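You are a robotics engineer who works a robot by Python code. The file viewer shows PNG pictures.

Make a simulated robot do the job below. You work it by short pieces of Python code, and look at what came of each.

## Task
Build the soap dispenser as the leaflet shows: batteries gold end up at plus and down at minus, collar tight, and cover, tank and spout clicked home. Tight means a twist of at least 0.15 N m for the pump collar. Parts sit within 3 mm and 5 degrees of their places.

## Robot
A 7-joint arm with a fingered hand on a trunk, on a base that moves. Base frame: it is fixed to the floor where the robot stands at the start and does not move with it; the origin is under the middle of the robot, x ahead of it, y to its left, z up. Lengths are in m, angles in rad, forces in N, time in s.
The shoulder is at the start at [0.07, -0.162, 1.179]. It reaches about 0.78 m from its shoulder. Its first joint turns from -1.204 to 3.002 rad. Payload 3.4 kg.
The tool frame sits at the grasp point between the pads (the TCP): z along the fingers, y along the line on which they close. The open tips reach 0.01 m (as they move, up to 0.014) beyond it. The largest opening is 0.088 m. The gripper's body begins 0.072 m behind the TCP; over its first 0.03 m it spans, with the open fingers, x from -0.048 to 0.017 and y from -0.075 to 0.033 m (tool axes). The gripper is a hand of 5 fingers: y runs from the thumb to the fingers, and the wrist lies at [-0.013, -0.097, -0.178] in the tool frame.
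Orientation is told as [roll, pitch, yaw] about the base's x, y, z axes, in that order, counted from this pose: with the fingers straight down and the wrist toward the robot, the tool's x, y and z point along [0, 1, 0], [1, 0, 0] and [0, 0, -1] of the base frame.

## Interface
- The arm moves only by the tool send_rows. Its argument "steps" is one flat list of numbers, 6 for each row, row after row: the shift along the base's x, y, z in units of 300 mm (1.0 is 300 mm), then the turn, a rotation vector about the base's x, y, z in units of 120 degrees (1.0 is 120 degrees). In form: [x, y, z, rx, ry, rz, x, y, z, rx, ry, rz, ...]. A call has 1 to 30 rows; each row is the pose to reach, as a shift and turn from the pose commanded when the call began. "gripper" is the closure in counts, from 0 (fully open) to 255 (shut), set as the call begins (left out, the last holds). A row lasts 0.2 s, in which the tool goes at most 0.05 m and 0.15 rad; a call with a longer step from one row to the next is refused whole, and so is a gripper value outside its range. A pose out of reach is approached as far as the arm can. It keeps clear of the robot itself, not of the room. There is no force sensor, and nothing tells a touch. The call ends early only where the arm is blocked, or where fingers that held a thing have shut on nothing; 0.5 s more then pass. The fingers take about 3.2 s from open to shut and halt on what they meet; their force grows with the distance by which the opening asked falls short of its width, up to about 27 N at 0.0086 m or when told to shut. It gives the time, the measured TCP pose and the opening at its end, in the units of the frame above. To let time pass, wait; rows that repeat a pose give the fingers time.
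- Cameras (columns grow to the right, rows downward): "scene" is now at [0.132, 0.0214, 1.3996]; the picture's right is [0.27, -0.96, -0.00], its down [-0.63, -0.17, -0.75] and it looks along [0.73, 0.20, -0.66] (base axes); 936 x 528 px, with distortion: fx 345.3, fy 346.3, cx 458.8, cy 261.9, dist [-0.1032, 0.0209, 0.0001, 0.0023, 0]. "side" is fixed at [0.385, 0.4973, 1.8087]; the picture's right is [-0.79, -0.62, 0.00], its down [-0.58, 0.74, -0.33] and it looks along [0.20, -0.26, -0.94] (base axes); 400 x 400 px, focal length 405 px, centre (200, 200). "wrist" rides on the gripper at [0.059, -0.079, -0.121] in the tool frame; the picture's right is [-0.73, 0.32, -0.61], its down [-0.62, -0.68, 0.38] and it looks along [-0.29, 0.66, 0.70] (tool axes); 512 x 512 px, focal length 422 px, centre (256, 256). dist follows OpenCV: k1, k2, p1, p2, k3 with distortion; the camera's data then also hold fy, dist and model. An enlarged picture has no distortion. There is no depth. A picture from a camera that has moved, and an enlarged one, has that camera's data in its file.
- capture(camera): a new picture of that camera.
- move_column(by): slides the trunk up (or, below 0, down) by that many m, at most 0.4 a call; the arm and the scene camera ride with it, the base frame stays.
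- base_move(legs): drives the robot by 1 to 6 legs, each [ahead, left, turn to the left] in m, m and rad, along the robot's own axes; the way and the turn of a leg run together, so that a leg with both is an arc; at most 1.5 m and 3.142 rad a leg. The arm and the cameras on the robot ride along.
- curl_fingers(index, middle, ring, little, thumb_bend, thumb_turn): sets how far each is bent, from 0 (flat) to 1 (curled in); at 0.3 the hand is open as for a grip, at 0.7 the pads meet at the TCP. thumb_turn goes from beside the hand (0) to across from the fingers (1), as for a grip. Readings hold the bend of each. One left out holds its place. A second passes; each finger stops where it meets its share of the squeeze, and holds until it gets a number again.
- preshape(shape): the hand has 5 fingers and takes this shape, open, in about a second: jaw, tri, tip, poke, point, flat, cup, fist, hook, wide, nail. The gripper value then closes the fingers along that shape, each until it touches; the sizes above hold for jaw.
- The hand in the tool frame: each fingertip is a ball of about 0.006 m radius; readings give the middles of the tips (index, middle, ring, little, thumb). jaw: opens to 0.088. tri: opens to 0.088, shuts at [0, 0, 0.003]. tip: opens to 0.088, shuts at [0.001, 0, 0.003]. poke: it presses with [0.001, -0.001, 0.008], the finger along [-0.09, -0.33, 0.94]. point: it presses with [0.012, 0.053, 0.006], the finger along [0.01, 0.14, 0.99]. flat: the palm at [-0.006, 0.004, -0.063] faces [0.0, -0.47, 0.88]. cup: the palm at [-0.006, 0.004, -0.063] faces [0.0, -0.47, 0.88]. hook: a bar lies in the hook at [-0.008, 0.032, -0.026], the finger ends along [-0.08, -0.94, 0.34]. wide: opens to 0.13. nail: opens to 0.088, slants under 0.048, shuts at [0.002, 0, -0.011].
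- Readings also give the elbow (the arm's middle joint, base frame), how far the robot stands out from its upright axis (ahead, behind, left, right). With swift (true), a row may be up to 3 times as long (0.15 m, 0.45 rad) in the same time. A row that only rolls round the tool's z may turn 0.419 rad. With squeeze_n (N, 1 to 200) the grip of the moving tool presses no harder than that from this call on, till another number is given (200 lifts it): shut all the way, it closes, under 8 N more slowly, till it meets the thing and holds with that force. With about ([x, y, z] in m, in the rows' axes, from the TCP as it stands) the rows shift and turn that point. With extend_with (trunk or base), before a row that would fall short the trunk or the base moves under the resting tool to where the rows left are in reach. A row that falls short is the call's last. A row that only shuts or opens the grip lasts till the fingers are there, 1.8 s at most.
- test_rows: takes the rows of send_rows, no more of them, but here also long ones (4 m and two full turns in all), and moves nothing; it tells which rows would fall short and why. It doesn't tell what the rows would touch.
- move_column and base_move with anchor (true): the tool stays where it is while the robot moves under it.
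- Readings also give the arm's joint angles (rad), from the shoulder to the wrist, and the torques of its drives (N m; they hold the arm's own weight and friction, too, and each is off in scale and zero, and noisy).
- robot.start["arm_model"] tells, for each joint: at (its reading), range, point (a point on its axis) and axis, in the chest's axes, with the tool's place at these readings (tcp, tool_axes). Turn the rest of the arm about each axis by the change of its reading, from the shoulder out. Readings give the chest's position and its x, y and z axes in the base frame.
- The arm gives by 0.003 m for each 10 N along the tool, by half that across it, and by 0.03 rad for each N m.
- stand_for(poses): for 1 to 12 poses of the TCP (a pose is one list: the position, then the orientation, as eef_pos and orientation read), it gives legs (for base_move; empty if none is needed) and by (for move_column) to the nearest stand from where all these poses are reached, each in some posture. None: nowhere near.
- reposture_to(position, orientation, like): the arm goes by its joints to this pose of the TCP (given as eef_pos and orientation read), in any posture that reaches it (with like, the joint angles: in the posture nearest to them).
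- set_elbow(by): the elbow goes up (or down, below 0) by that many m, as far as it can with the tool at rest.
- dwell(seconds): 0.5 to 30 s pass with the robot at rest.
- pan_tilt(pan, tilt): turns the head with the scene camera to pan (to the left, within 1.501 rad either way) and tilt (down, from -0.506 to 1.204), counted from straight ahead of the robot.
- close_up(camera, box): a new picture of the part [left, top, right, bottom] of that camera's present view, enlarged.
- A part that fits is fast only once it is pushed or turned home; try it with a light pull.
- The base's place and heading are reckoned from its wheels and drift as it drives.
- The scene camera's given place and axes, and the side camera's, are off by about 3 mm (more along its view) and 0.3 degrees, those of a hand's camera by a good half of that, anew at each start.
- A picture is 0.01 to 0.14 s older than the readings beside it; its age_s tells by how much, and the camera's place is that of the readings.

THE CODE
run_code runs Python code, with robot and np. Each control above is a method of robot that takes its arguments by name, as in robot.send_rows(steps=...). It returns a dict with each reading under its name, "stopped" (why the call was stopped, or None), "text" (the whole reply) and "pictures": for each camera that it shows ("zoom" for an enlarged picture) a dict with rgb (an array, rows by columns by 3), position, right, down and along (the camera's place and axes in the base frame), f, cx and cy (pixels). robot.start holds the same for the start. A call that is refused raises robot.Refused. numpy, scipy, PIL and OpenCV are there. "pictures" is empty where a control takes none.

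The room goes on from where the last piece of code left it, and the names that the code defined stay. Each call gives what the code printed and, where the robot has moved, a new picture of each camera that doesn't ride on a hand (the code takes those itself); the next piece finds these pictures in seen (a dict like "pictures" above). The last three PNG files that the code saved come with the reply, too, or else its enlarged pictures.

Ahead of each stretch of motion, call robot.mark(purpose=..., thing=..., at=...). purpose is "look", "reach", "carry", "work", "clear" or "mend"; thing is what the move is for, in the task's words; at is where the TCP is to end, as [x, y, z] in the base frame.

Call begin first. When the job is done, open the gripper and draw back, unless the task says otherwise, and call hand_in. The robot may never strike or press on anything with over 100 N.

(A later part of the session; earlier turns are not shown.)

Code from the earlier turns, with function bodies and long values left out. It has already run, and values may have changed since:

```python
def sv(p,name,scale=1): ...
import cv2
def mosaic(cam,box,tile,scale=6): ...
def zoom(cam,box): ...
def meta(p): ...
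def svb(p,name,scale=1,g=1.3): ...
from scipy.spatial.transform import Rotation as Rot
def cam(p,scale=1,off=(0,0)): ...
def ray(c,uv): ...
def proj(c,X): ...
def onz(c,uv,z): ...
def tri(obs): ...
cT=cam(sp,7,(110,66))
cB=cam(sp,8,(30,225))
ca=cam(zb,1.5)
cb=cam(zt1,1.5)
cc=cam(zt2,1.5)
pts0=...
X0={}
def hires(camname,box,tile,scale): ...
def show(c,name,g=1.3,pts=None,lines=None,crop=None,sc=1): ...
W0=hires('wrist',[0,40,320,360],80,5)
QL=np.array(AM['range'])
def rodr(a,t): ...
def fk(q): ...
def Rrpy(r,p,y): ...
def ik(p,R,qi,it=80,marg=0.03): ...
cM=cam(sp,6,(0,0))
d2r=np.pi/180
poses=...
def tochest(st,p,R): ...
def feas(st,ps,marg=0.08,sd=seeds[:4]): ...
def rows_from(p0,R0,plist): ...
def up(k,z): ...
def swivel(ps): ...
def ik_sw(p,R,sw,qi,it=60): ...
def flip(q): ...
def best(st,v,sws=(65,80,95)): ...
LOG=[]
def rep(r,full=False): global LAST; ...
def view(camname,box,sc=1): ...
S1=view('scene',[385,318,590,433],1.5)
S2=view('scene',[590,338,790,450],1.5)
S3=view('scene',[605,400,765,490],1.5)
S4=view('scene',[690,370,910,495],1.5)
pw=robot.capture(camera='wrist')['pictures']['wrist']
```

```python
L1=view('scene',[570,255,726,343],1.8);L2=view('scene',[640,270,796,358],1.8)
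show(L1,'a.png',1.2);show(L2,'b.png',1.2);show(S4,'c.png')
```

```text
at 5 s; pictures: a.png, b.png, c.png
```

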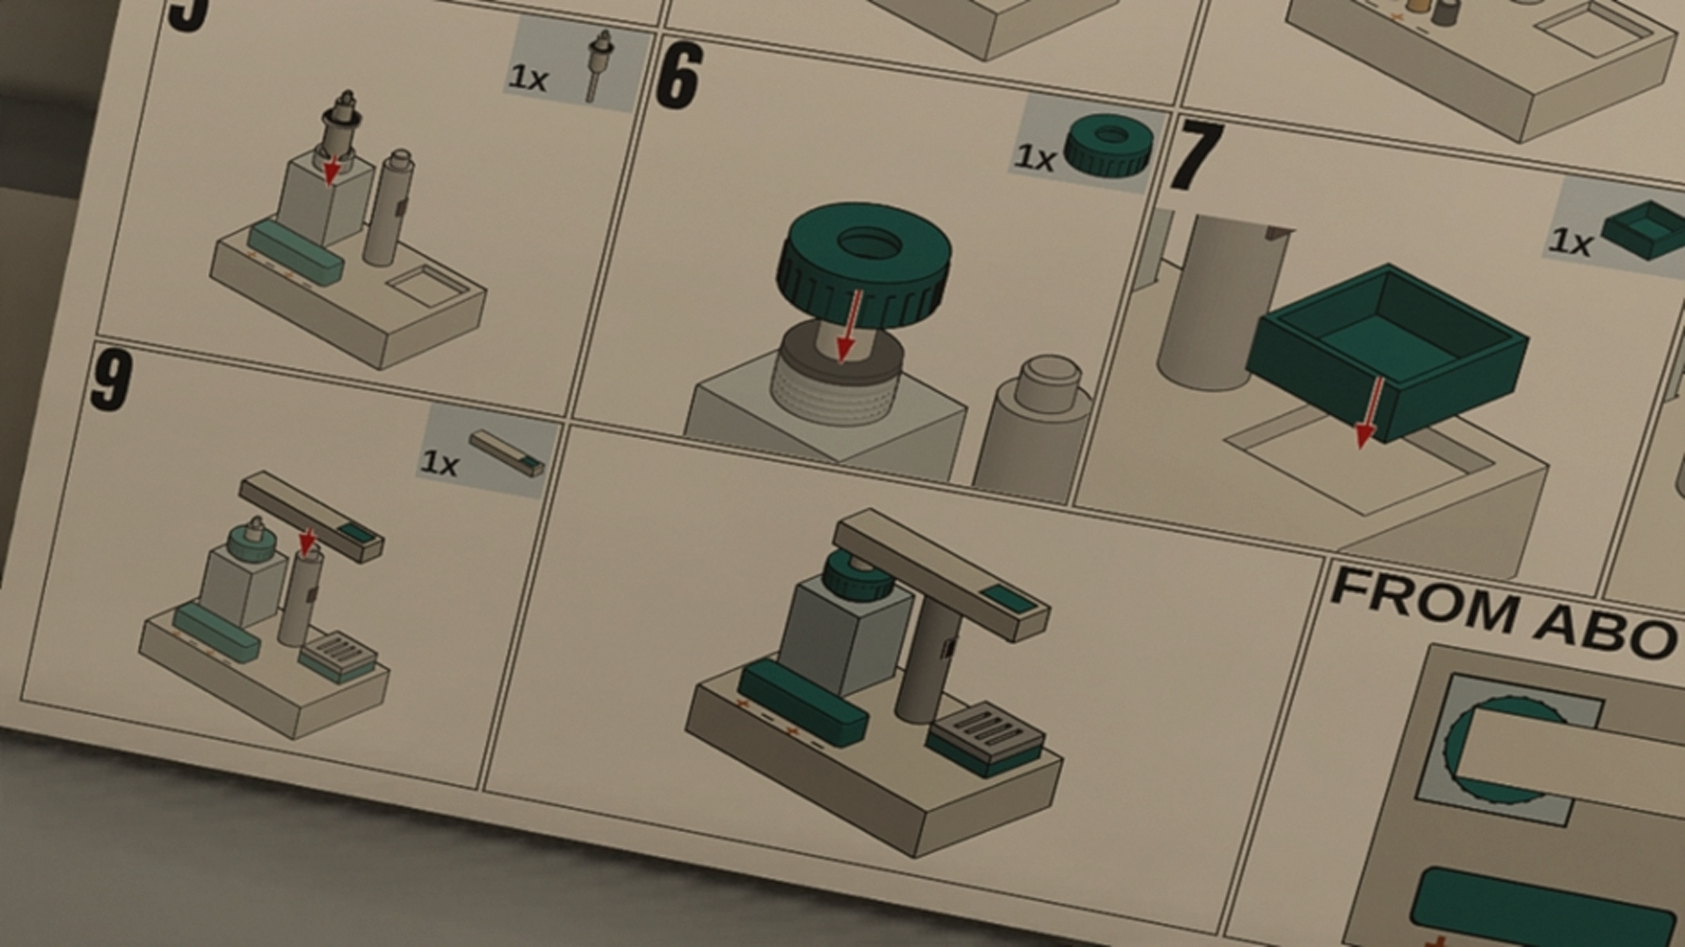

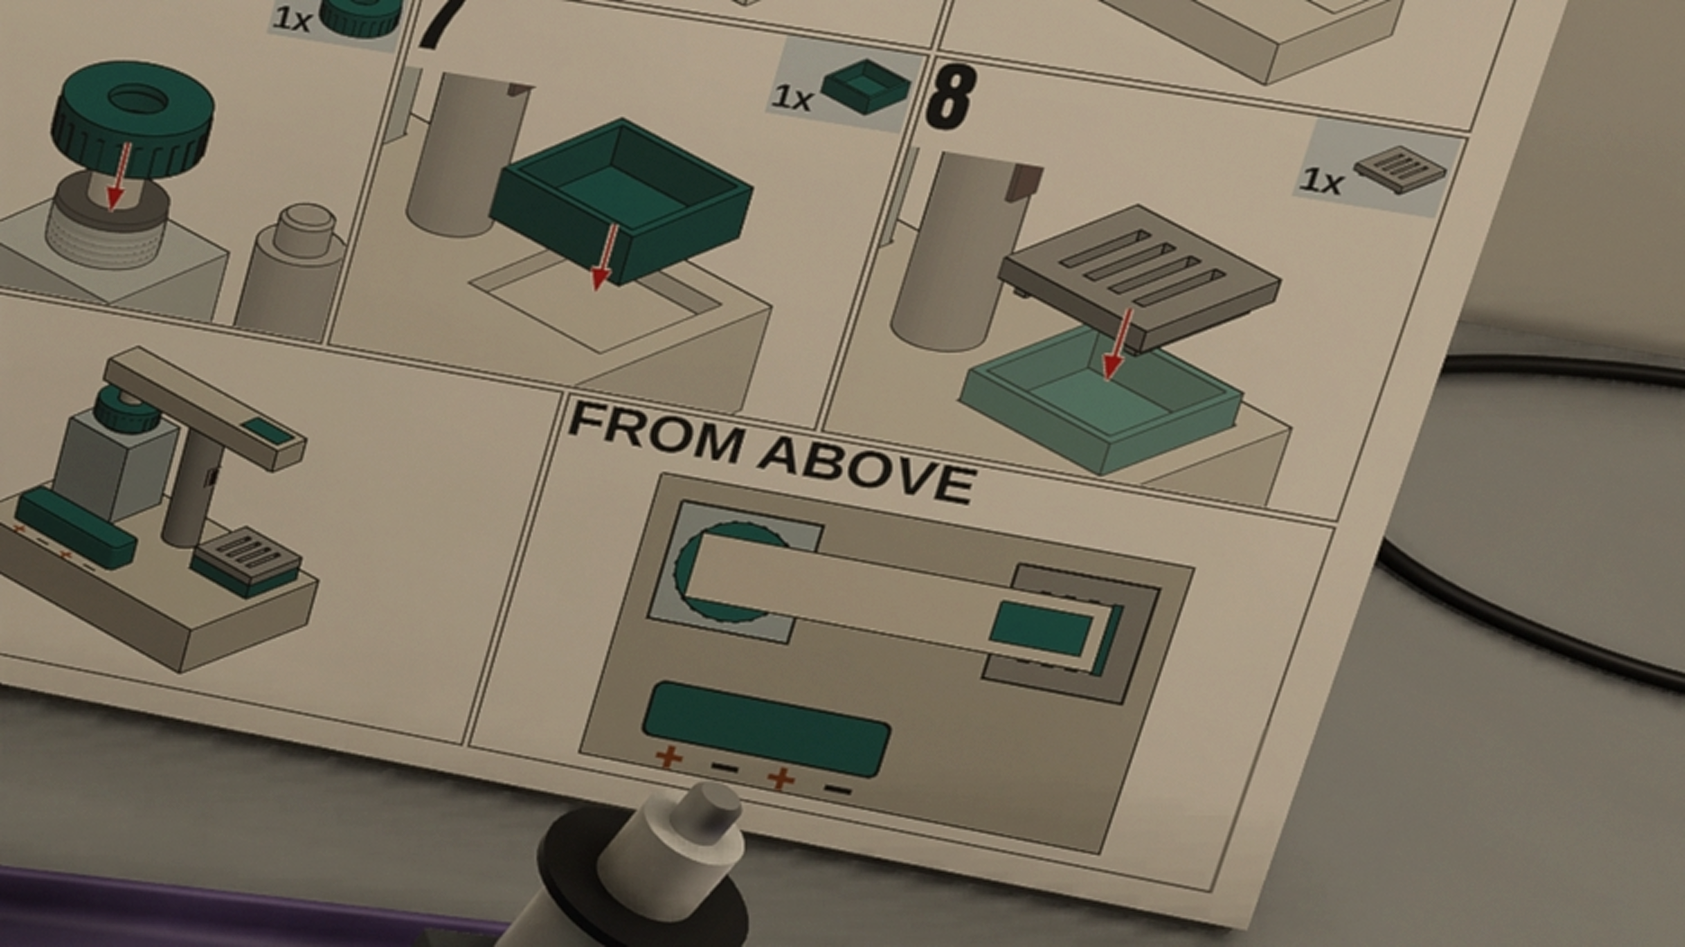

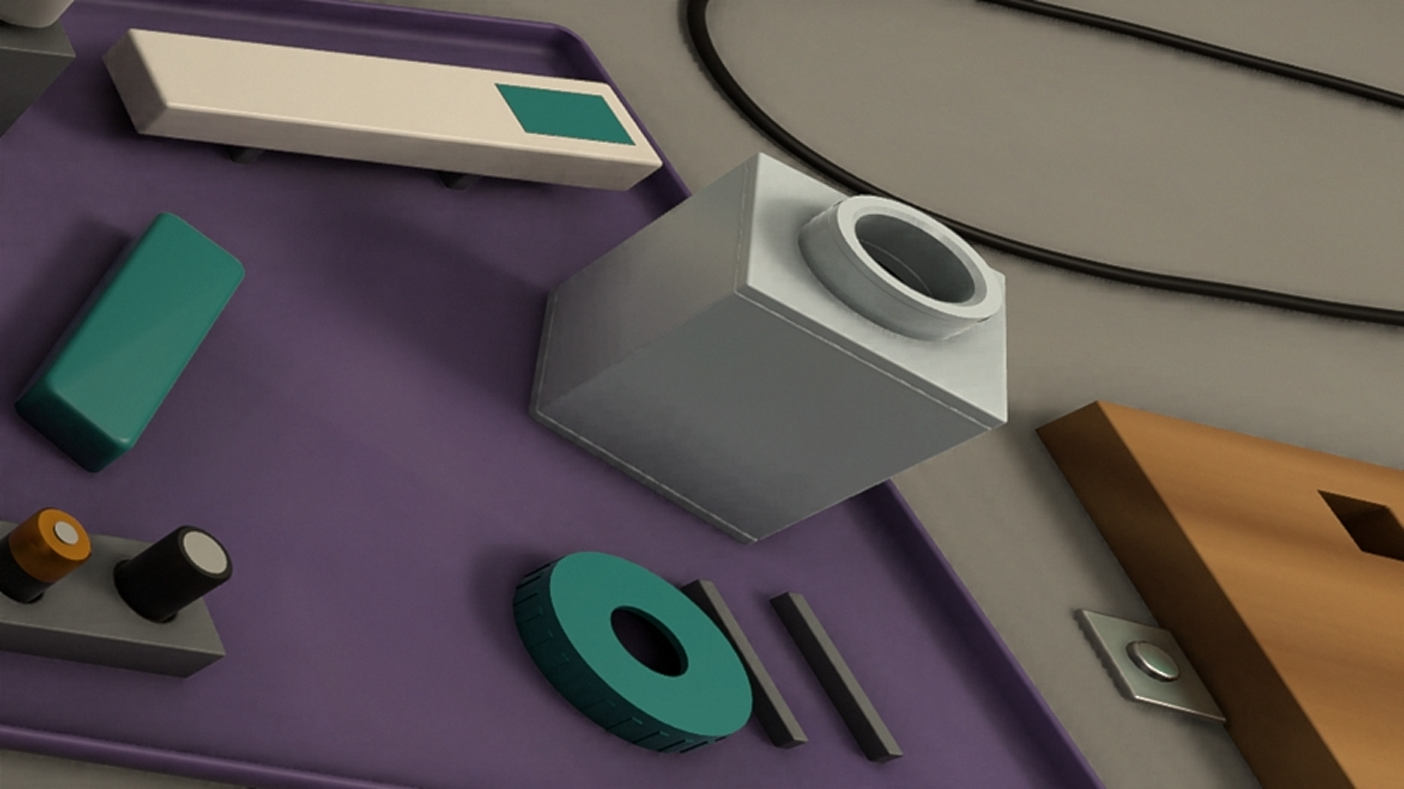

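```python
W1=hires('wrist',[0,215,240,455],80,5.5); show(W1,'a.png',1.2)
print(W0['P'],W1['P'])
```

```text
[0.3019 0.1267 1.3082] [0.458  0.5936 1.388 ]
at 5 s; pictures: a.png
```

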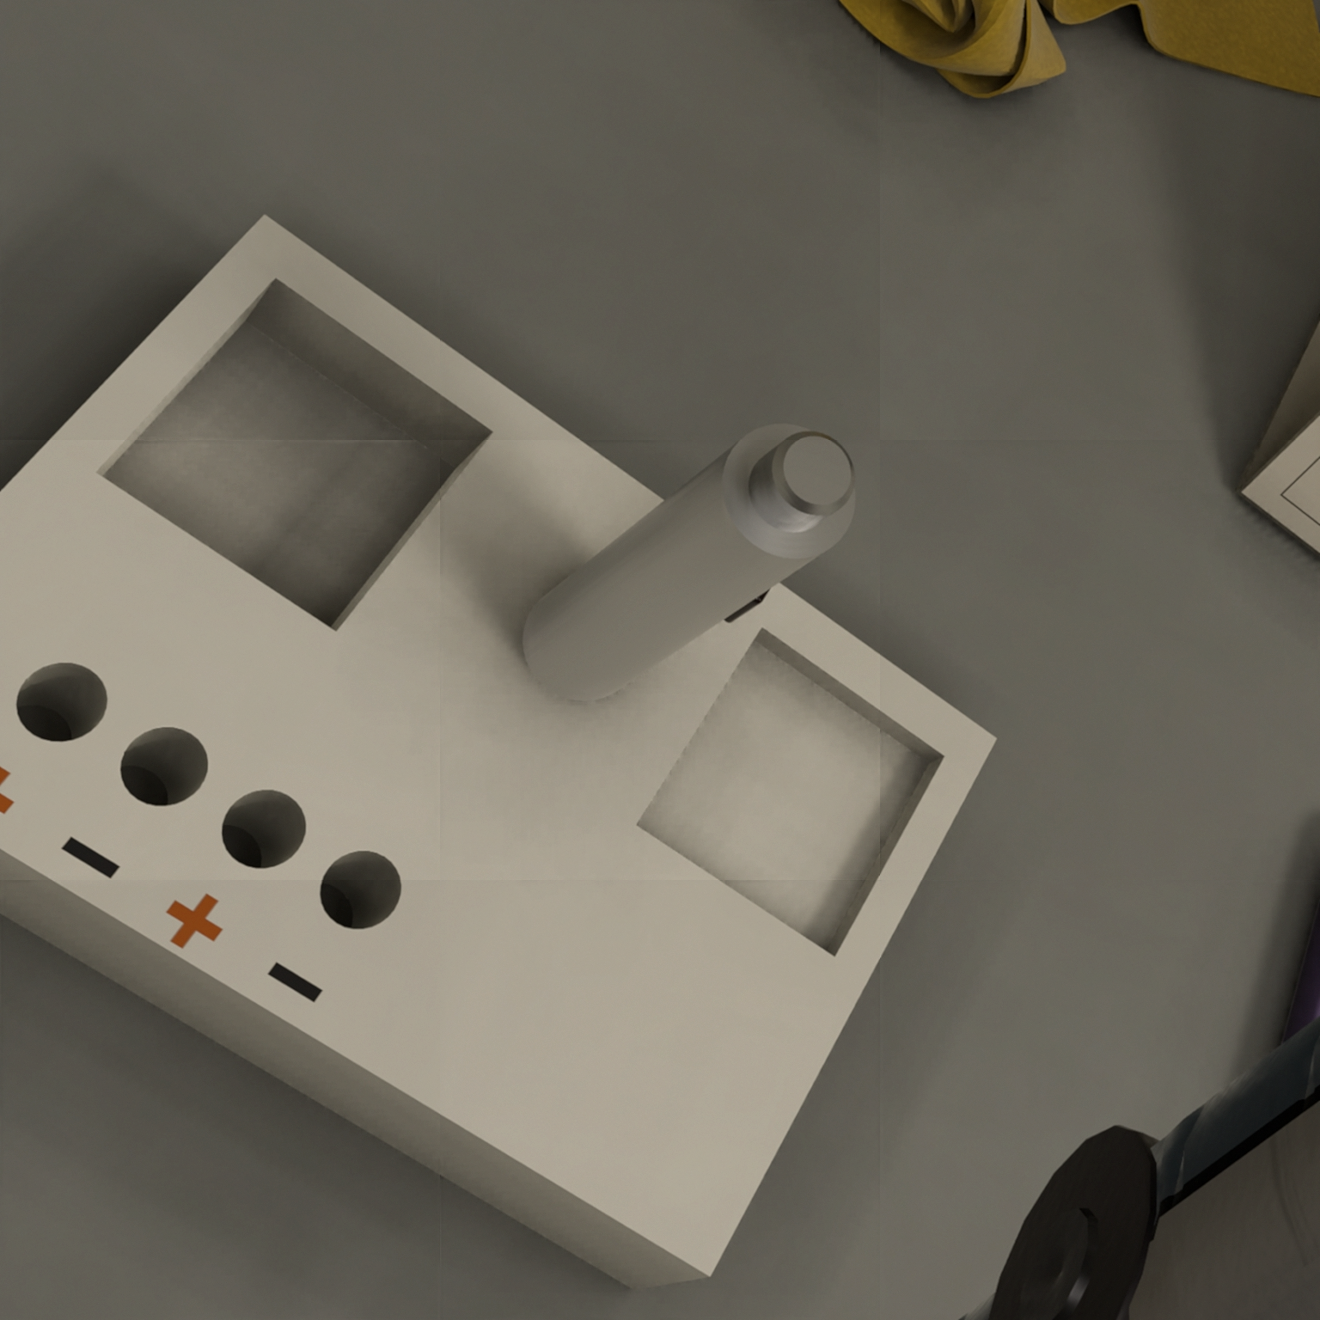

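```python
from scipy.optimize import least_squares
GR={}
def reg(cs,g,kind,stand=1):
    for c in cs: c['g']=g; c.setdefault('P0',c['P'].copy()); 
    for c in cs:
        if 'R0' not in c:
            U,_,Vt=np.linalg.svd(c['R']);c['R0']=U@Vt
    if g not in GR: GR[g]=dict(kind=kind,stand=stand,P0=cs[0]['P0'],R0=cs[0]['R0'],views=[],x=np.zeros(6))
    GR[g]['views']+=cs
reg([cT,cB,cM],'side','side',0);reg([ca,cb,cc],'s0','scene',0);reg([W0],'w0','wrist',0);reg([S1,S2,S3,S4,L1,L2],'s1','scene');reg([W1],'w1','wrist')
OBS={k:list(v) for k,v in pts0.items()}
def addobs(c,d):
    for k,v in d.items(): OBS.setdefault(k,[]).append((c,v))
addobs(S1,{'base_BL':(444,123),'base_BR':(1086,268),'base_FR':(1045,695),'base_FL':(306,497),'base_FRbot':(1024,760),'base_FLbot':(314,572),'h1':(451.5,441.5),'h2':(526.5,461),'h3':(603,480.5),'h4':(680.5,500.5),
'tk_FL':(414,303),'tk_FR':(594,348),'tk_BL':(466,157),'tk_BR':(636,195),'dp_FL':(846,406),'dp_FR':(1033,452),'dp_BR':(1050,293),'dp_BL':(873,253),'post':(786,43),'lf_L':(1221,55)})
addobs(W1,{'base_BL':(265,214),'base_BR':(997,739),'base_FR':(711,1276),'h1':(61.5,702),'h2':(164,766),'h3':(263.5,828.5),'h4':(360.5,889.5),
'tk_FL':(97,472),'tk_FR':(336,631),'tk_BL':(276,278),'tk_BR':(493,432),'dp_FL':(636,824),'dp_FR':(835,956),'dp_BR':(945,756),'dp_BL':(762,628),'post':(817,470),'lf_L':(1241,491)})
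addobs(S2,{'dt1':(353,213),'dt2':(510,328),'dt3':(427,431),'dt4':(267,306),'gr1':(368,551),'gr2':(521,506),'gr3':(654,689),'gr4':(494,740),'pump_top':(783,91),'stand_FL':(632,268),'stand_FR':(744,280),'stand_FLb':(545,366),'stand_FRb':(650,380),
'patch_BL':(1222,312),'patch_FL':(1254,367),'patch_BR':(1344,325),'patch_FR':(1382,382),'lf_R':(1130,176)})
addobs(S3,{'b1':(410,462),'b2':(591,488),'b3':(775,514.5),'b4':(962,541),'rackFL':(295,577),'rackFR':(991,680),'rackFRb':(936,711),'gr1':(343,191),'gr2':(523,138),'gr3':(681,355),'gr4':(492,415)})
addobs(S4,{'tank1':(760,152),'tank4':(747,287),'tank3':(1008,420),'tank2':(1005,276),'tank4b':(529,413),'tank3b':(749,544),'neck':(918,259),'collar':(649.5,640.5),'patch_BL':(496,83),'patch_FL':(525,132),'patch_BR':(602,96),'patch_FR':(636,145)})
addobs(cT,{'patch_BR':(668,124),'patch_FR':(711,145),'lf_R':(506,105)})
addobs(cM,{'lf_L':(481,1162)});addobs(W0,{'lf_R':(1304,760)});addobs(cc,{'lf_R':(793,67)});addobs(ca,{'lf_L':(1376,289)})
for k in ['pump_sh','pump_fl','sp_FL','sp_BL']: OBS.pop(k)
LEVEL=[['base_FL','base_FR','base_BR','base_BL','h1','h2','h3','h4','tk_FL','tk_FR','tk_BL','tk_BR','dp_FL','dp_FR','dp_BR','dp_BL'],['gr1','gr2','gr3','gr4'],['dt1','dt2','dt3','dt4'],['tank1','tank2','tank3','tank4'],['b1','b4'],['b2','b3'],['tank4b','tank3b','rackFRb','stand_FLb','stand_FRb'],['lf_L','lf_R'],['base_FRbot','base_FLbot']]
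MNT={'scene':np.zeros(6),'wrist':np.zeros(6),'side':np.zeros(6)};ST0=np.zeros(3)
SIGM={'scene':np.r_[.003,.003,.006,[.005]*3],'side':np.r_[.003,.003,.01,[.005]*3],'wrist':np.r_[.0018,.0018,.0025,[.003]*3]}
SIGV={'scene':np.r_[[.0004]*3,[.0006]*3],'side':np.r_[[1e-5]*6],'wrist':np.r_[[.0006]*3,[.002]*3]}
def campose(g,m,x,s0):
    P=g['P0']+g['R0'].T@(m[:3]+x[:3]);R=Rot.from_rotvec(m[3:]+x[3:]).as_matrix().T@g['R0']
    if g['stand']==0:
        Rz=Rot.from_euler('z',s0[2]).as_matrix();P=Rz@P+[s0[0],s0[1],0];R=R@Rz.T
    return P,R
XW={}
def BA(verbose=True):
    global ST0
    names=[k for k,o in OBS.items() if len({c['g'] for c,_ in o})>=2];gs=list(GR);ni={k:i for i,k in enumerate(names)}
    Xi=np.array([XW[k] if k in XW else tri(OBS[k])[0] for k in names])
    oi=[];og=[];uv=[]
    for k in names:
        for c,u in OBS[k]: oi.append(ni[k]);og.append(gs.index(c['g']));uv.append([(u[0]-c['cx'])/c['f'],(u[1]-c['cy'])/c['f']])
    oi=np.array(oi);og=np.array(og);uv=np.array(uv);ks=['scene','wrist','side'];ng=len(gs)
    def unp(v): return dict(zip(ks,v[:18].reshape(3,6))),v[18:21],v[21:21+6*ng].reshape(ng,6),v[21+6*ng:].reshape(-1,3)
    def rp(v):
        m,s0,xs,X=unp(v);PR=[campose(GR[g],m[GR[g]['kind']],xs[i],s0) for i,g in enumerate(gs)]
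        P=np.array([a for a,_ in PR]);R=np.array([b for _,b in PR])
        q=np.einsum('nij,nj->ni',R[og],X[oi]-P[og]);return (q[:,:2]/q[:,2:]-uv)*q[:,2:],q[:,2:],PR
    def f(v):
        m,s0,xs,X=unp(v);e,d,_=rp(v)
        e=(e/np.sqrt((0.0004*d)**2+0.00012**2)).ravel();e=np.sign(e)*np.sqrt(2*4*(np.sqrt(1+e**2/4)-1))
        r=[e]+[m[k]/SIGM[k] for k in ks]+[s0/[.01,.01,.01]]+[xs[i]/SIGV[GR[g]['kind']]/GR[g].get('loose',1) for i,g in enumerate(gs)]
        for L in LEVEL:
            z=X[[ni[k] for k in L if k in ni],2];r.append((z-z.mean())/0.00015)
        return np.concatenate(r)
    v0=np.r_[np.concatenate([MNT[k] for k in ks]),ST0,np.concatenate([GR[g]['x'] for g in gs]),Xi.ravel()]
    s=least_squares(f,v0,x_scale=0.001,max_nfev=25)
    m,ST0,xs,X=unp(s.x);MNT.update(m);e,d,PR=rp(s.x)
    for i,g in enumerate(gs):
        GR[g]['x']=xs[i]
        for c in GR[g]['views']: c['P'],c['R']=PR[i]
    for k in names: XW[k]=X[ni[k]]
    sd=np.sqrt(np.diag(np.linalg.inv(s.jac.T@s.jac)))
    en=np.linalg.norm(e,axis=1)
    if verbose:
        print('rms mm',np.sqrt((en**2).mean())*1e3,'worst',[(names[oi[i]],gs[og[i]],round(float(en[i])*1e3,2)) for i in np.argsort(-en)[:5]])
        for i,k in enumerate(ks): print(k,np.round(m[k]*1e3,2),'+-',np.round(sd[6*i:6*i+6]*1e3,2))
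        print('st0',ST0)
        for i,g in enumerate(gs): print('  ',g,np.round(xs[i]*1e3,2))
        print('pt sd',sd[-3:]*1e3)
BA()
for k in XW: print(k,XW[k])
```

```text
rms mm 0.33802060598682765 worst [('rackFRb', 'side', 1.59), ('tank4b', 'side', 1.16), ('stand_FR', 'side', 0.98), ('rackFR', 's0', 0.97), ('tank3b', 'side', 0.89)]
scene [-3.09  2.34  1.14  5.96 -1.38 -1.13] +- [1.72 1.65 2.6  1.47 1.94 1.7 ]
wrist [ 1.17 -1.03  1.16 -1.09 -2.02  0.85] +- [1.46 1.49 2.09 1.99 1.9  1.98]
side [ 2.56 -0.05 -0.51  2.81 -2.76  0.69] +- [2.41 1.91 3.92 1.67 1.81 2.33]
st0 [-0.0086 -0.0116 -0.0041]
   side [ 0. -0. -0.  0. -0.  0.]
   s0 [-0.01  0.19  0.11 -0.29  0.04 -0.01]
   w0 [ 0.36 -0.32 -0.29  0.01 -0.56  0.33]
   s1 [-0.04 -0.15 -0.11  0.38 -0.06 -0.01]
   w1 [-0.23  0.2   0.35 -0.49 -0.34  0.05]
pt sd [3.6336 5.1245 3.922 ]
base_FL [0.5765 0.6313 0.8902]
base_FR [0.5775 0.4289 0.8902]
base_BR [0.7097 0.4296 0.8902]
base_BL [0.7087 0.632  0.8902]
base_FRbot [0.5781 0.4289 0.8484]
base_FLbot [0.5765 0.6315 0.8483]
h1 [0.6035 0.5976 0.8902]
h2 [0.6037 0.5755 0.8902]
h3 [0.6038 0.5535 0.8902]
h4 [0.6039 0.5314 0.8902]
tk_FL [0.6432 0.6212 0.8902]
tk_FR [0.6434 0.566  0.8902]
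tk_BL [0.6982 0.6215 0.8902]
dp_FL [0.6448 0.492  0.8902]
dp_FR [0.6451 0.4387 0.8902]
dp_BR [0.6983 0.439  0.8902]
dp_BL [0.6978 0.4922 0.8902]
post [0.6715 0.5237 1.01  ]
b1 [0.5518 0.2494 0.9064]
b2 [0.5567 0.2136 0.9063]
b3 [0.5616 0.178  0.9063]
b4 [0.5667 0.1422 0.9064]
rackFL [0.5361 0.2628 0.8739]
rackFR [0.5555 0.1244 0.8733]
rackFRb [0.5558 0.1244 0.8518]
gr1 [0.6317 0.2378 0.8646]
gr2 [0.6576 0.1929 0.8645]
gr3 [0.6127 0.1672 0.8645]
gr4 [0.5868 0.212  0.8646]
dt1 [0.7424 0.2305 0.8714]
dt2 [0.7126 0.1888 0.8714]
dt3 [0.6705 0.2184 0.8713]
dt4 [0.7002 0.2604 0.8713]
tank1 [ 0.7126 -0.0284  0.9484]
tank2 [ 0.6875 -0.0757  0.9484]
tank3 [ 0.6401 -0.0508  0.9485]
tank4 [ 0.6645 -0.0034  0.9483]
tank4b [ 0.6657 -0.004   0.8517]
tank3b [ 0.6409 -0.0516  0.8519]
neck [ 0.6757 -0.0394  0.9635]
collar [0.5944 0.0036 0.8685]
pump_top [0.733  0.1568 0.9817]
stand_FR [0.7195 0.1393 0.9115]
stand_FL [0.716  0.1695 0.9106]
stand_FLb [0.716  0.1702 0.8518]
stand_FRb [0.7199 0.1394 0.8518]
patch_BL [ 0.7663 -0.0135  0.8872]
patch_FL [ 0.7484 -0.0151  0.8874]
tk_BR [0.6985 0.5663 0.8902]
lf_L [0.8366 0.3874 0.8533]
patch_BR [ 0.7716 -0.0474  0.8867]
patch_FR [ 0.7526 -0.0485  0.888 ]
lf_R [ 0.8428 -0.0339  0.8533]
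at 5 s; pictures: none, as the robot has not moved
```

```python
def stand(): 
    c=LAST['chest position'];a=LAST['chest axes'][0];return (c[0],c[1],np.arctan2(a[1],a[0]),c[2])
st=stand()
tgt=(0.555,0.182,0.985,8)
m,sw,qt=best(st,tgt,(80,));print(m,qt)
qa=np.array(LAST['joint angles'])
for s in np.linspace(0,1,11):
    p,R,_,ps=fk(qa+(qt-qa)*s);print(round(s,1),p+[st[0],st[1],st[3]],R[:,2],ps[5]+[st[0],st[1],st[3]])
```

```text
0.2384527401427854 [ 0.6144  1.5159 -0.9903  2.2748  0.7825 -0.8422  0.8931]
0.0 [0.5353 0.5368 1.2679] [-0.0022  0.0004 -1.    ] [0.4388 0.5237 1.446 ]
0.1 [0.4941 0.5664 1.2467] [-0.3779  0.4174 -0.8264] [0.4717 0.4876 1.4323]
0.2 [0.4705 0.5872 1.2644] [-0.5304  0.7502 -0.3948] [0.5021 0.4487 1.4094]
0.3 [0.4811 0.5893 1.2996] [-0.3715  0.9244  0.0866] [0.5267 0.4078 1.3782]
0.4 [0.5254 0.5675 1.3255] [0.0318 0.9162 0.3996] [0.5429 0.366  1.3412]
0.5 [0.5879 0.5224 1.3216] [0.5009 0.7566 0.4202] [0.5493 0.3243 1.3012]
0.6 [0.6456 0.4592 1.2809] [0.8412 0.5154 0.1635] [0.5454 0.2838 1.2617]
0.7 [0.6781 0.3857 1.2099] [ 0.9303  0.2722 -0.2457] [0.5322 0.2456 1.2259]
0.8 [0.6731 0.3103 1.1248] [ 0.7581  0.0903 -0.6459] [0.5115 0.2108 1.1965]
0.9 [0.6293 0.2404 1.0444] [ 0.4075  0.0006 -0.9132] [0.4863 0.1804 1.1753]
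1.0 [0.554  0.1808 0.985 ] [ 0.      0.0002 -1.    ] [0.4597 0.1551 1.1628]
at 5 s; pictures: none, as the robot has not moved
```

```python
robot.mark(purpose='reach',thing='battery (gold end up)',at=[0.562,0.18,0.898])
try:
    rep(robot.reposture_to(position=list(tgt[:3]),orientation=[0,0,8*d2r],like=[float(x) for x in qt]),True)
    rep(robot.preshape(shape='tri'),True)
    pw=robot.capture(camera='wrist')['pictures']['wrist'];print(meta(pw));svb(pw,'a.png',2,1.3)
except robot.Refused as e: print('refused',e)
```

```text
time: 8.9
eef_pos: [0.5548, 0.1814, 0.9834]
orientation: [0.001, 0.0, 0.144]
gripper_width: 0.0878
shape: jaw
bend: [0.3, 0.3, 0.3, 0.3, 0.3, 0.97]
fingertips: [[0.005, 0.0492, 0.0014], [-0.0086, 0.0502, 0.0025], [-0.0226, 0.0504, -0.0009], [-0.0358, 0.0477, -0.0161], [-0.0003, -0.0497, 0.0017]]
joint angles: [0.642, 1.515, -1.009, 2.285, 0.789, -0.853, 0.892]
joint torques: [4.52, 8.65, 4.95, 0.91, -0.26, 0.27, 0.08]
elbow: [0.2642, -0.0018, 1.2337]
trunk travel left (down, up): [-0.745, 0.195]
robot x, y, heading: [0.1589, 0.4646, 0.002]
stands out: [0.463, 0.261, 0.261, 0.537]
chest position: [0.1567, 0.4635, 1.2596]
chest axes: [[1.0, 0.0033, -0.0001], [-0.0033, 1.0, 0.0022], [0.0001, -0.0022, 1.0]]
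head pan, tilt: [0.271, 0.716]
time: 9.8
eef_pos: [0.5543, 0.1817, 0.9859]
orientation: [0.001, 0.0, 0.144]
gripper_width: 0.0863
shape: tri
bend: [0.31, 0.3, 0.93, 0.92, 0.3, 0.97]
fingertips: [[0.0072, 0.0493, 0.0024], [-0.0073, 0.0505, 0.0025], [-0.0211, -0.0057, -0.0437], [-0.0292, -0.0078, -0.0455], [-0.0003, -0.0497, 0.0017]]
joint angles: [0.642, 1.511, -1.009, 2.285, 0.787, -0.859, 0.894]
joint torques: [4.19, 7.88, 4.73, 0.81, -0.22, 0.3, 0.03]
elbow: [0.2659, -0.0032, 1.2347]
trunk travel left (down, up): [-0.745, 0.195]
robot x, y, heading: [0.1589, 0.4646, 0.002]
stands out: [0.463, 0.261, 0.261, 0.537]
chest position: [0.1566, 0.4635, 1.2596]
chest axes: [[1.0, 0.0034, 0.0], [-0.0034, 1.0, 0.0022], [0.0, -0.0022, 1.0]]
head pan, tilt: [0.271, 0.716]
{'position': array([0.4679, 0.2291, 1.1051]), 'right': array([ 0.426 , -0.6726,  0.6051]), 'down': array([-0.585 , -0.715 , -0.3828]), 'along': array([ 0.6901, -0.1909, -0.6981]), 'f': 421.7, 'cx': 256.0, 'cy': 256.0, 'age_s': 0.112}
at 10 s; pictures: scene, side, a.png
```

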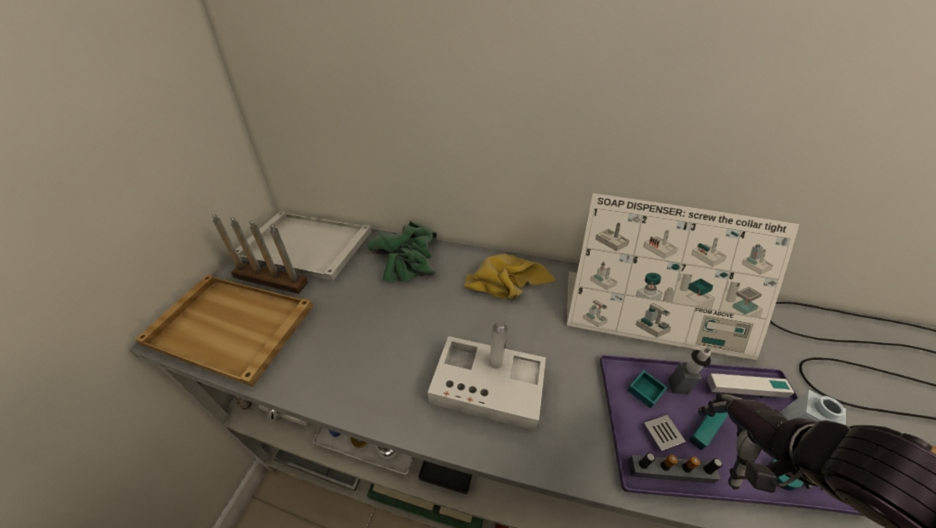

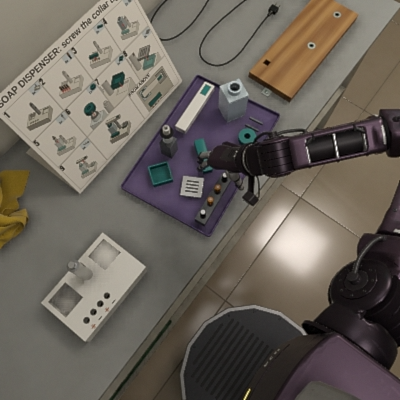

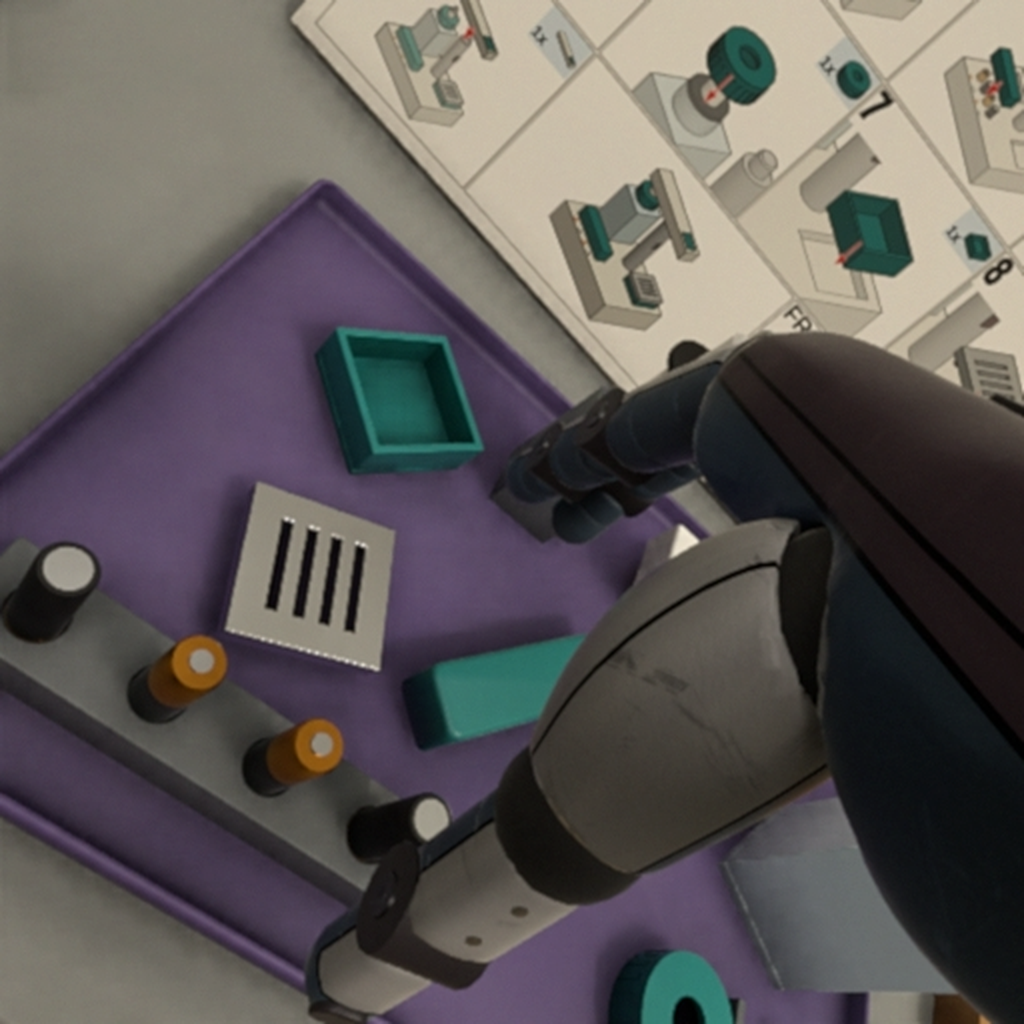

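```python
W2=hires('wrist',[0,140,320,460],80,5); show(W2,'a.png',1.3)
SAMP=[(robot.start,W0),(LOG[1],W1),(LOG[-1],W2)]
for r,c in SAMP:
    Rt=Rrpy(*r['orientation']);P=c.get('P0',c['P']);Rc=c.get('R0',c['R'])
    print(Rt.T@(P-np.array(r['eef_pos'])),(Rc@Rt).ravel())
S5=view('scene',[630,385,830,500],1.5);show(S5,'b.png',1.4)
```

```text
[ 0.0583 -0.0778 -0.1192] [-0.7253  0.3237 -0.6075 -0.624  -0.6819  0.3816 -0.2907  0.6559  0.6966]
[ 0.0589 -0.0786 -0.1207] [-0.7273  0.322  -0.606  -0.6226 -0.6812  0.3852 -0.2887  0.6575  0.6959]
[ 0.0594 -0.0787 -0.1191] [-0.7262  0.3251 -0.6058 -0.624  -0.6815  0.3822 -0.2887  0.6556  0.6978]
at 10 s; pictures: a.png, b.png
```

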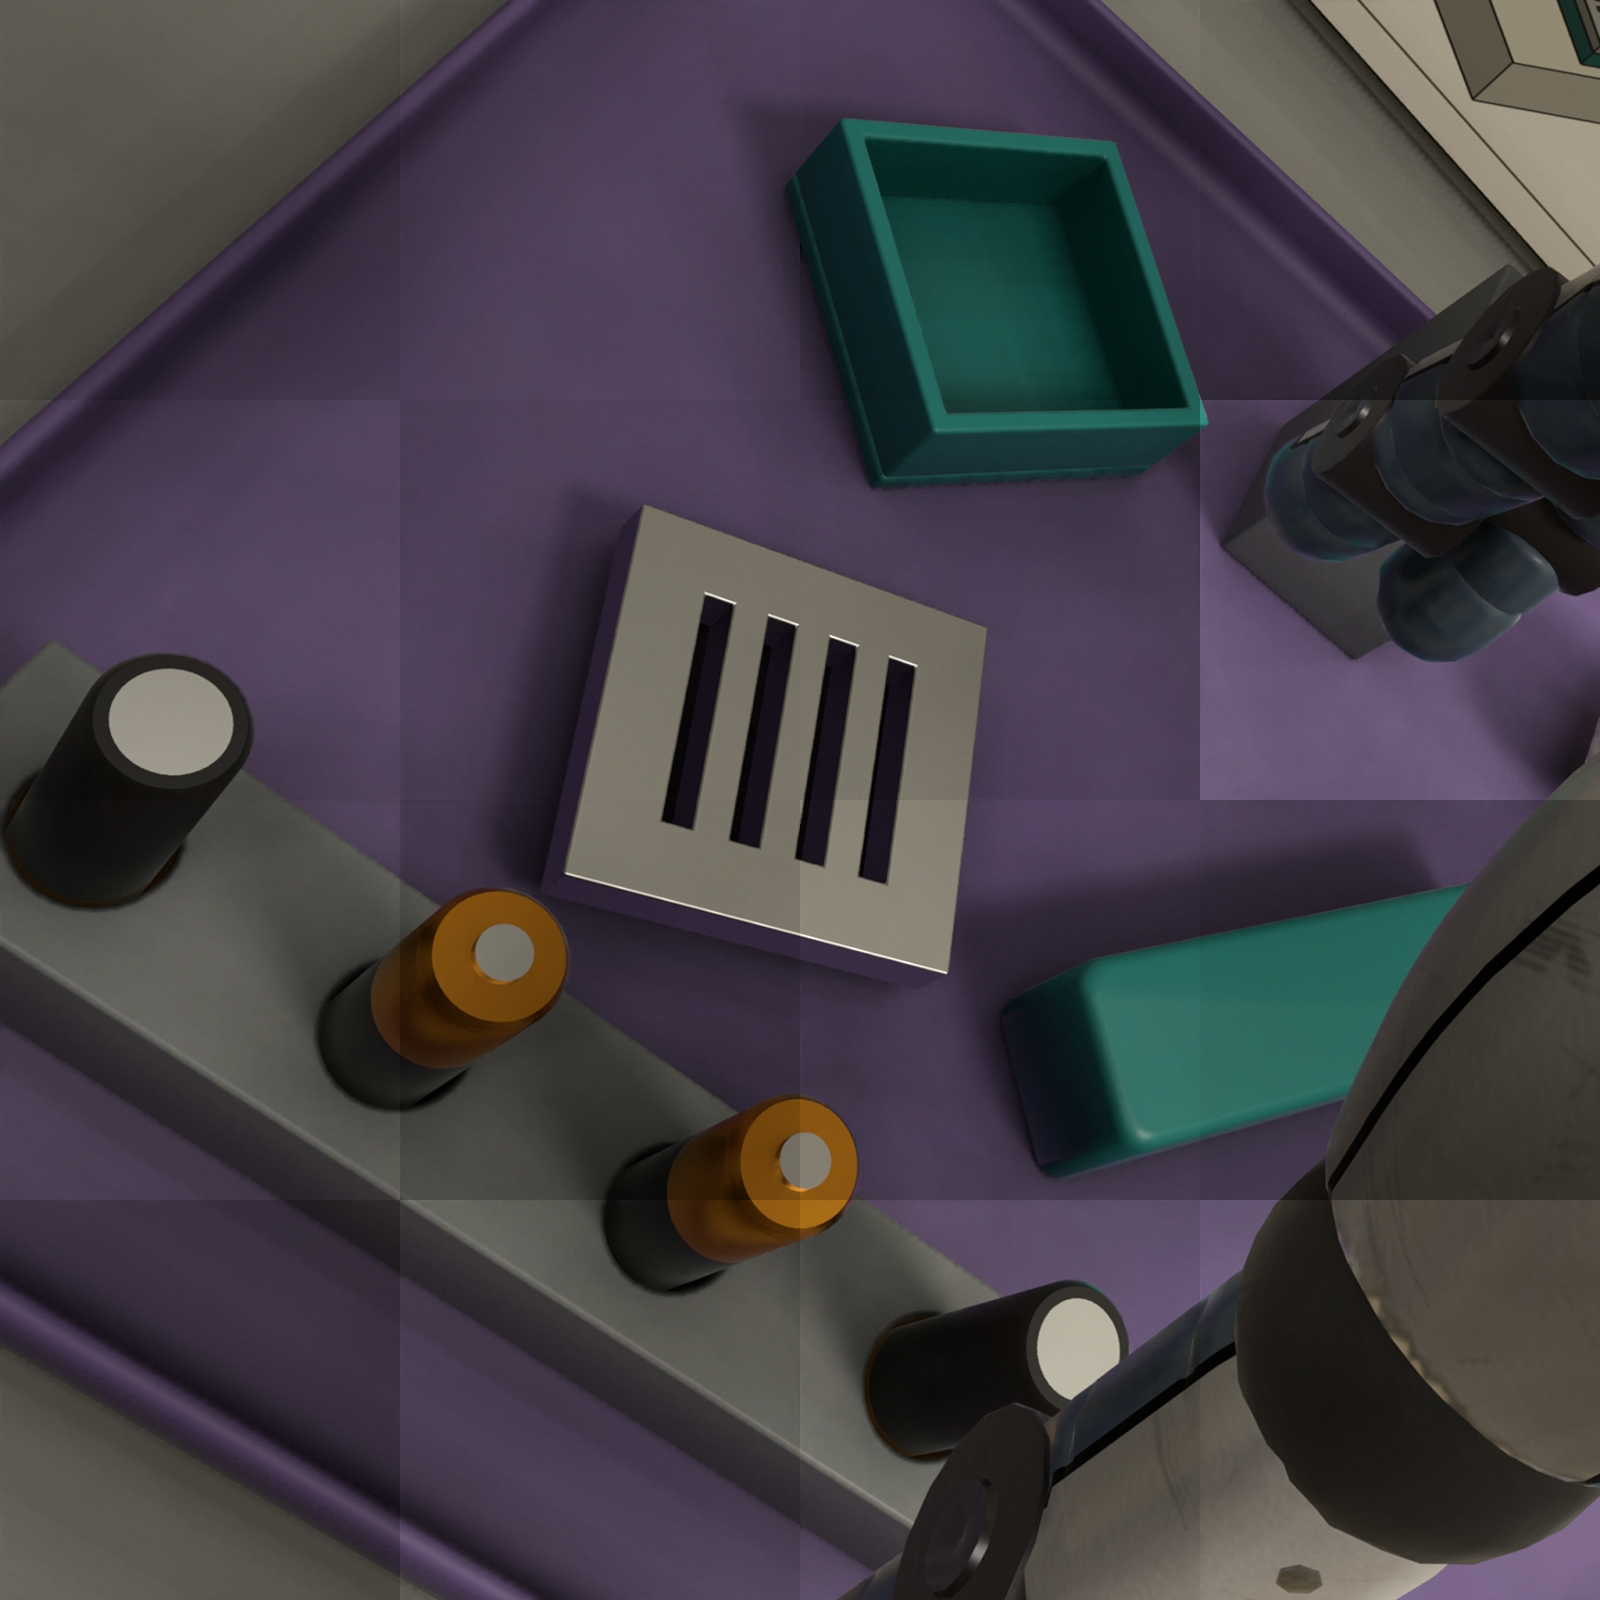

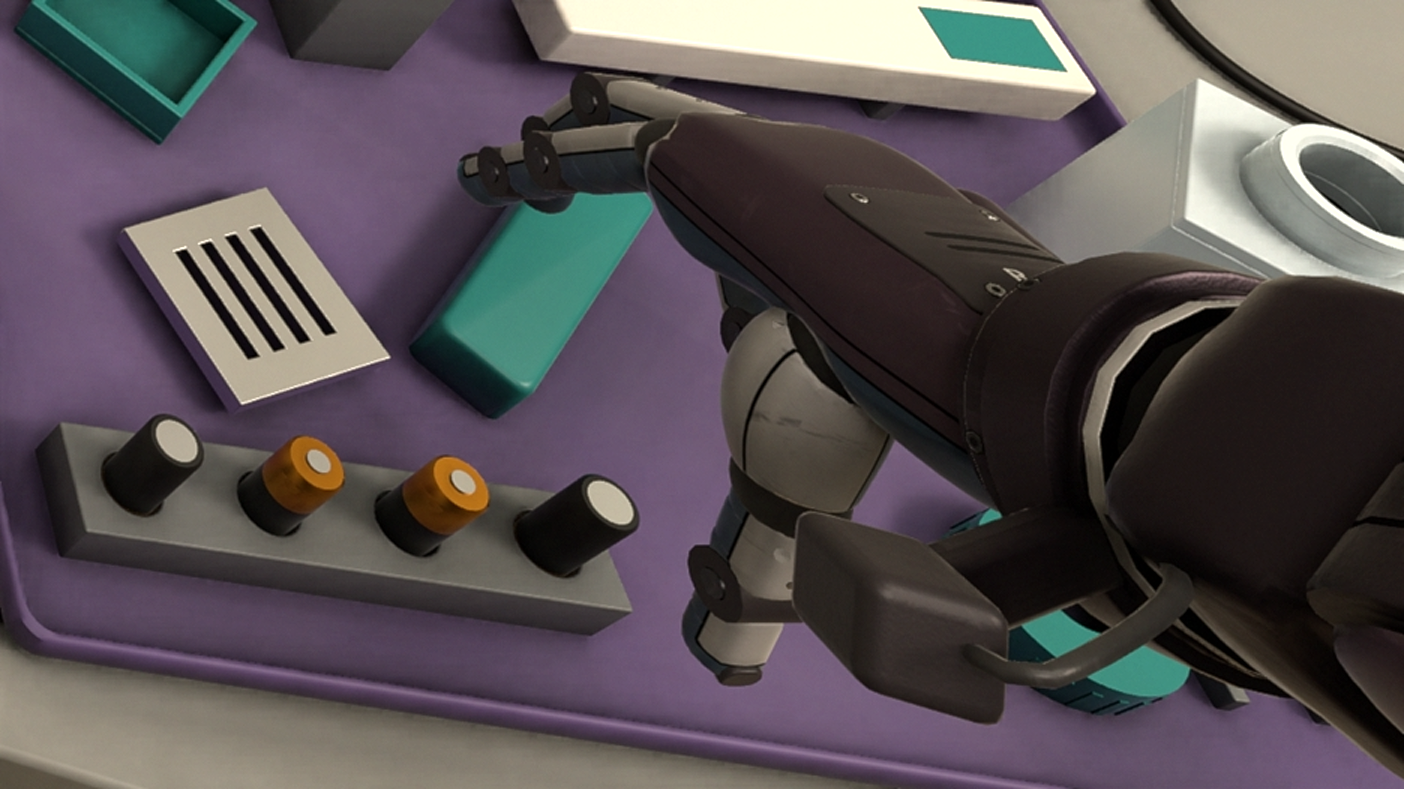

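```python
reg([W2],'w2','wrist');reg([S5],'s2','scene')
addobs(W2,{'b1':(171,721.5),'b2':(504.5,952.5),'b3':(805.5,1160.5),'b4':(1078.5,1350),'gr1':(644,504),'gr2':(988,627),'gr3':(947,973),'gr4':(565,873),'dt4':(843,118),'dt1':(1116,141),'dt2':(1209,423),'dt3':(934,432),'stand_FLb':(1223,545),'stand_FRb':(1355,660)})
addobs(S5,{'b1':(176,440),'b2':(317.5,461),'b3':(462,482),'b4':(609.5,503),'gr1':(124,229),'gr2':(265,187),'gr3':(390,357),'gr4':(241,404),'patch_BL':(918,7),'patch_FL':(950,58),'patch_BR':(1031,20),'patch_FR':(1068,72),'tank1':(1198,79),'tank4':(1185,220)})
BA()
for k in ['b1','b2','b3','b4','h1','h4','gr1','gr2','gr3','base_FL','base_FR','base_BR','tank4b']: print(k,XW[k])
def mount():
    global TC_P,TC_R
    Ps=[];Rs=[]
    for r,c in SAMP:
        Rt=Rrpy(*r['orientation']);P=c.get('P0',c['P']);Rc=c.get('R0',c['R'])
        Ps.append(Rt.T@(P-np.array(r['eef_pos'])));Rs.append(Rc@Rt)
    TC_P=np.mean(Ps,0);TC_P=np.clip(TC_P,[0.0585,-0.0795,-0.1215],[0.0595,-0.0785,-0.1205]);TC_R=Rot.from_matrix(np.array(Rs)).mean().as_matrix()
    return np.mean(Ps,0),np.std(Ps,0)
mount()
def toolpose(c):
    P=c.get('P0',c['P']);Rc=c.get('R0',c['R']);Rt=Rc.T@TC_R;return P-Rt@TC_P,Rt
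pt,Rt=toolpose(W2);print(pt)
def sphere_outline(c,C,r):
    d=C-c['P'];d/=np.linalg.norm(d);u=np.cross(d,[0,0,1.]);u/=np.linalg.norm(u);v=np.cross(d,u);a=np.linspace(0,2*np.pi,40)
    return C+r*(np.outer(np.cos(a),u)+np.outer(np.sin(a),v))
tips=[pt+Rt@np.array(f) for f in LAST['fingertips']]
show(W2,'a.png',1.8,lines=[sphere_outline(W2,t,0.006) for t in tips[:2]],crop=[1150,300,1600,750],sc=2)
show(S5,'b.png',1.6,lines=[sphere_outline(S5,t,0.006) for t in tips],crop=[400,50,900,750],sc=1.5)
```

```text
rms mm 0.3224882847734762 worst [('rackFRb', 'side', 1.57), ('tank4b', 'side', 1.18), ('stand_FR', 'side', 0.98), ('rackFR', 's0', 0.97), ('tank3b', 'side', 0.9)]
scene [-3.27  2.17  1.84  5.96 -0.79 -0.24] +- [1.57 1.55 2.17 1.37 1.55 1.28]
wrist [ 1.17 -1.04  1.29 -1.7  -1.21  1.87] +- [1.44 1.46 2.07 1.57 1.75 1.75]
side [ 3.25 -0.92  1.6   2.58 -2.15  1.78] +- [1.92 1.76 2.42 1.56 1.64 1.93]
st0 [-0.0087 -0.0094 -0.0042]
   side [ 0. -0.  0.  0. -0.  0.]
   s0 [-0.06  0.1   0.12 -0.14  0.03 -0.  ]
   w0 [ 0.52 -0.28 -0.5   0.11 -1.04  0.28]
   s1 [-0.16 -0.1  -0.21  0.29  0.12  0.15]
   w1 [-0.24  0.27  0.21 -0.9  -0.75 -0.11]
   w2 [-0.15 -0.11  0.37  0.03  1.25  0.67]
   s2 [ 0.16  0.05  0.1  -0.07 -0.16 -0.15]
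pt sd [2.109  2.0252 2.2083]
b1 [0.5507 0.2506 0.9083]
b2 [0.5556 0.215  0.9082]
b3 [0.5605 0.1794 0.9082]
b4 [0.5654 0.1438 0.9083]
h1 [0.6028 0.5973 0.8922]
h4 [0.603  0.5314 0.8922]
gr1 [0.6302 0.239  0.8666]
gr2 [0.6561 0.1943 0.8666]
gr3 [0.6113 0.1687 0.8666]
base_FL [0.5758 0.631  0.8922]
base_FR [0.5766 0.4294 0.8922]
base_BR [0.7082 0.4298 0.8922]
tank4b [ 0.6639 -0.0019  0.8538]
[0.5539 0.1823 0.9844]
at 10 s; pictures: a.png, b.png
```

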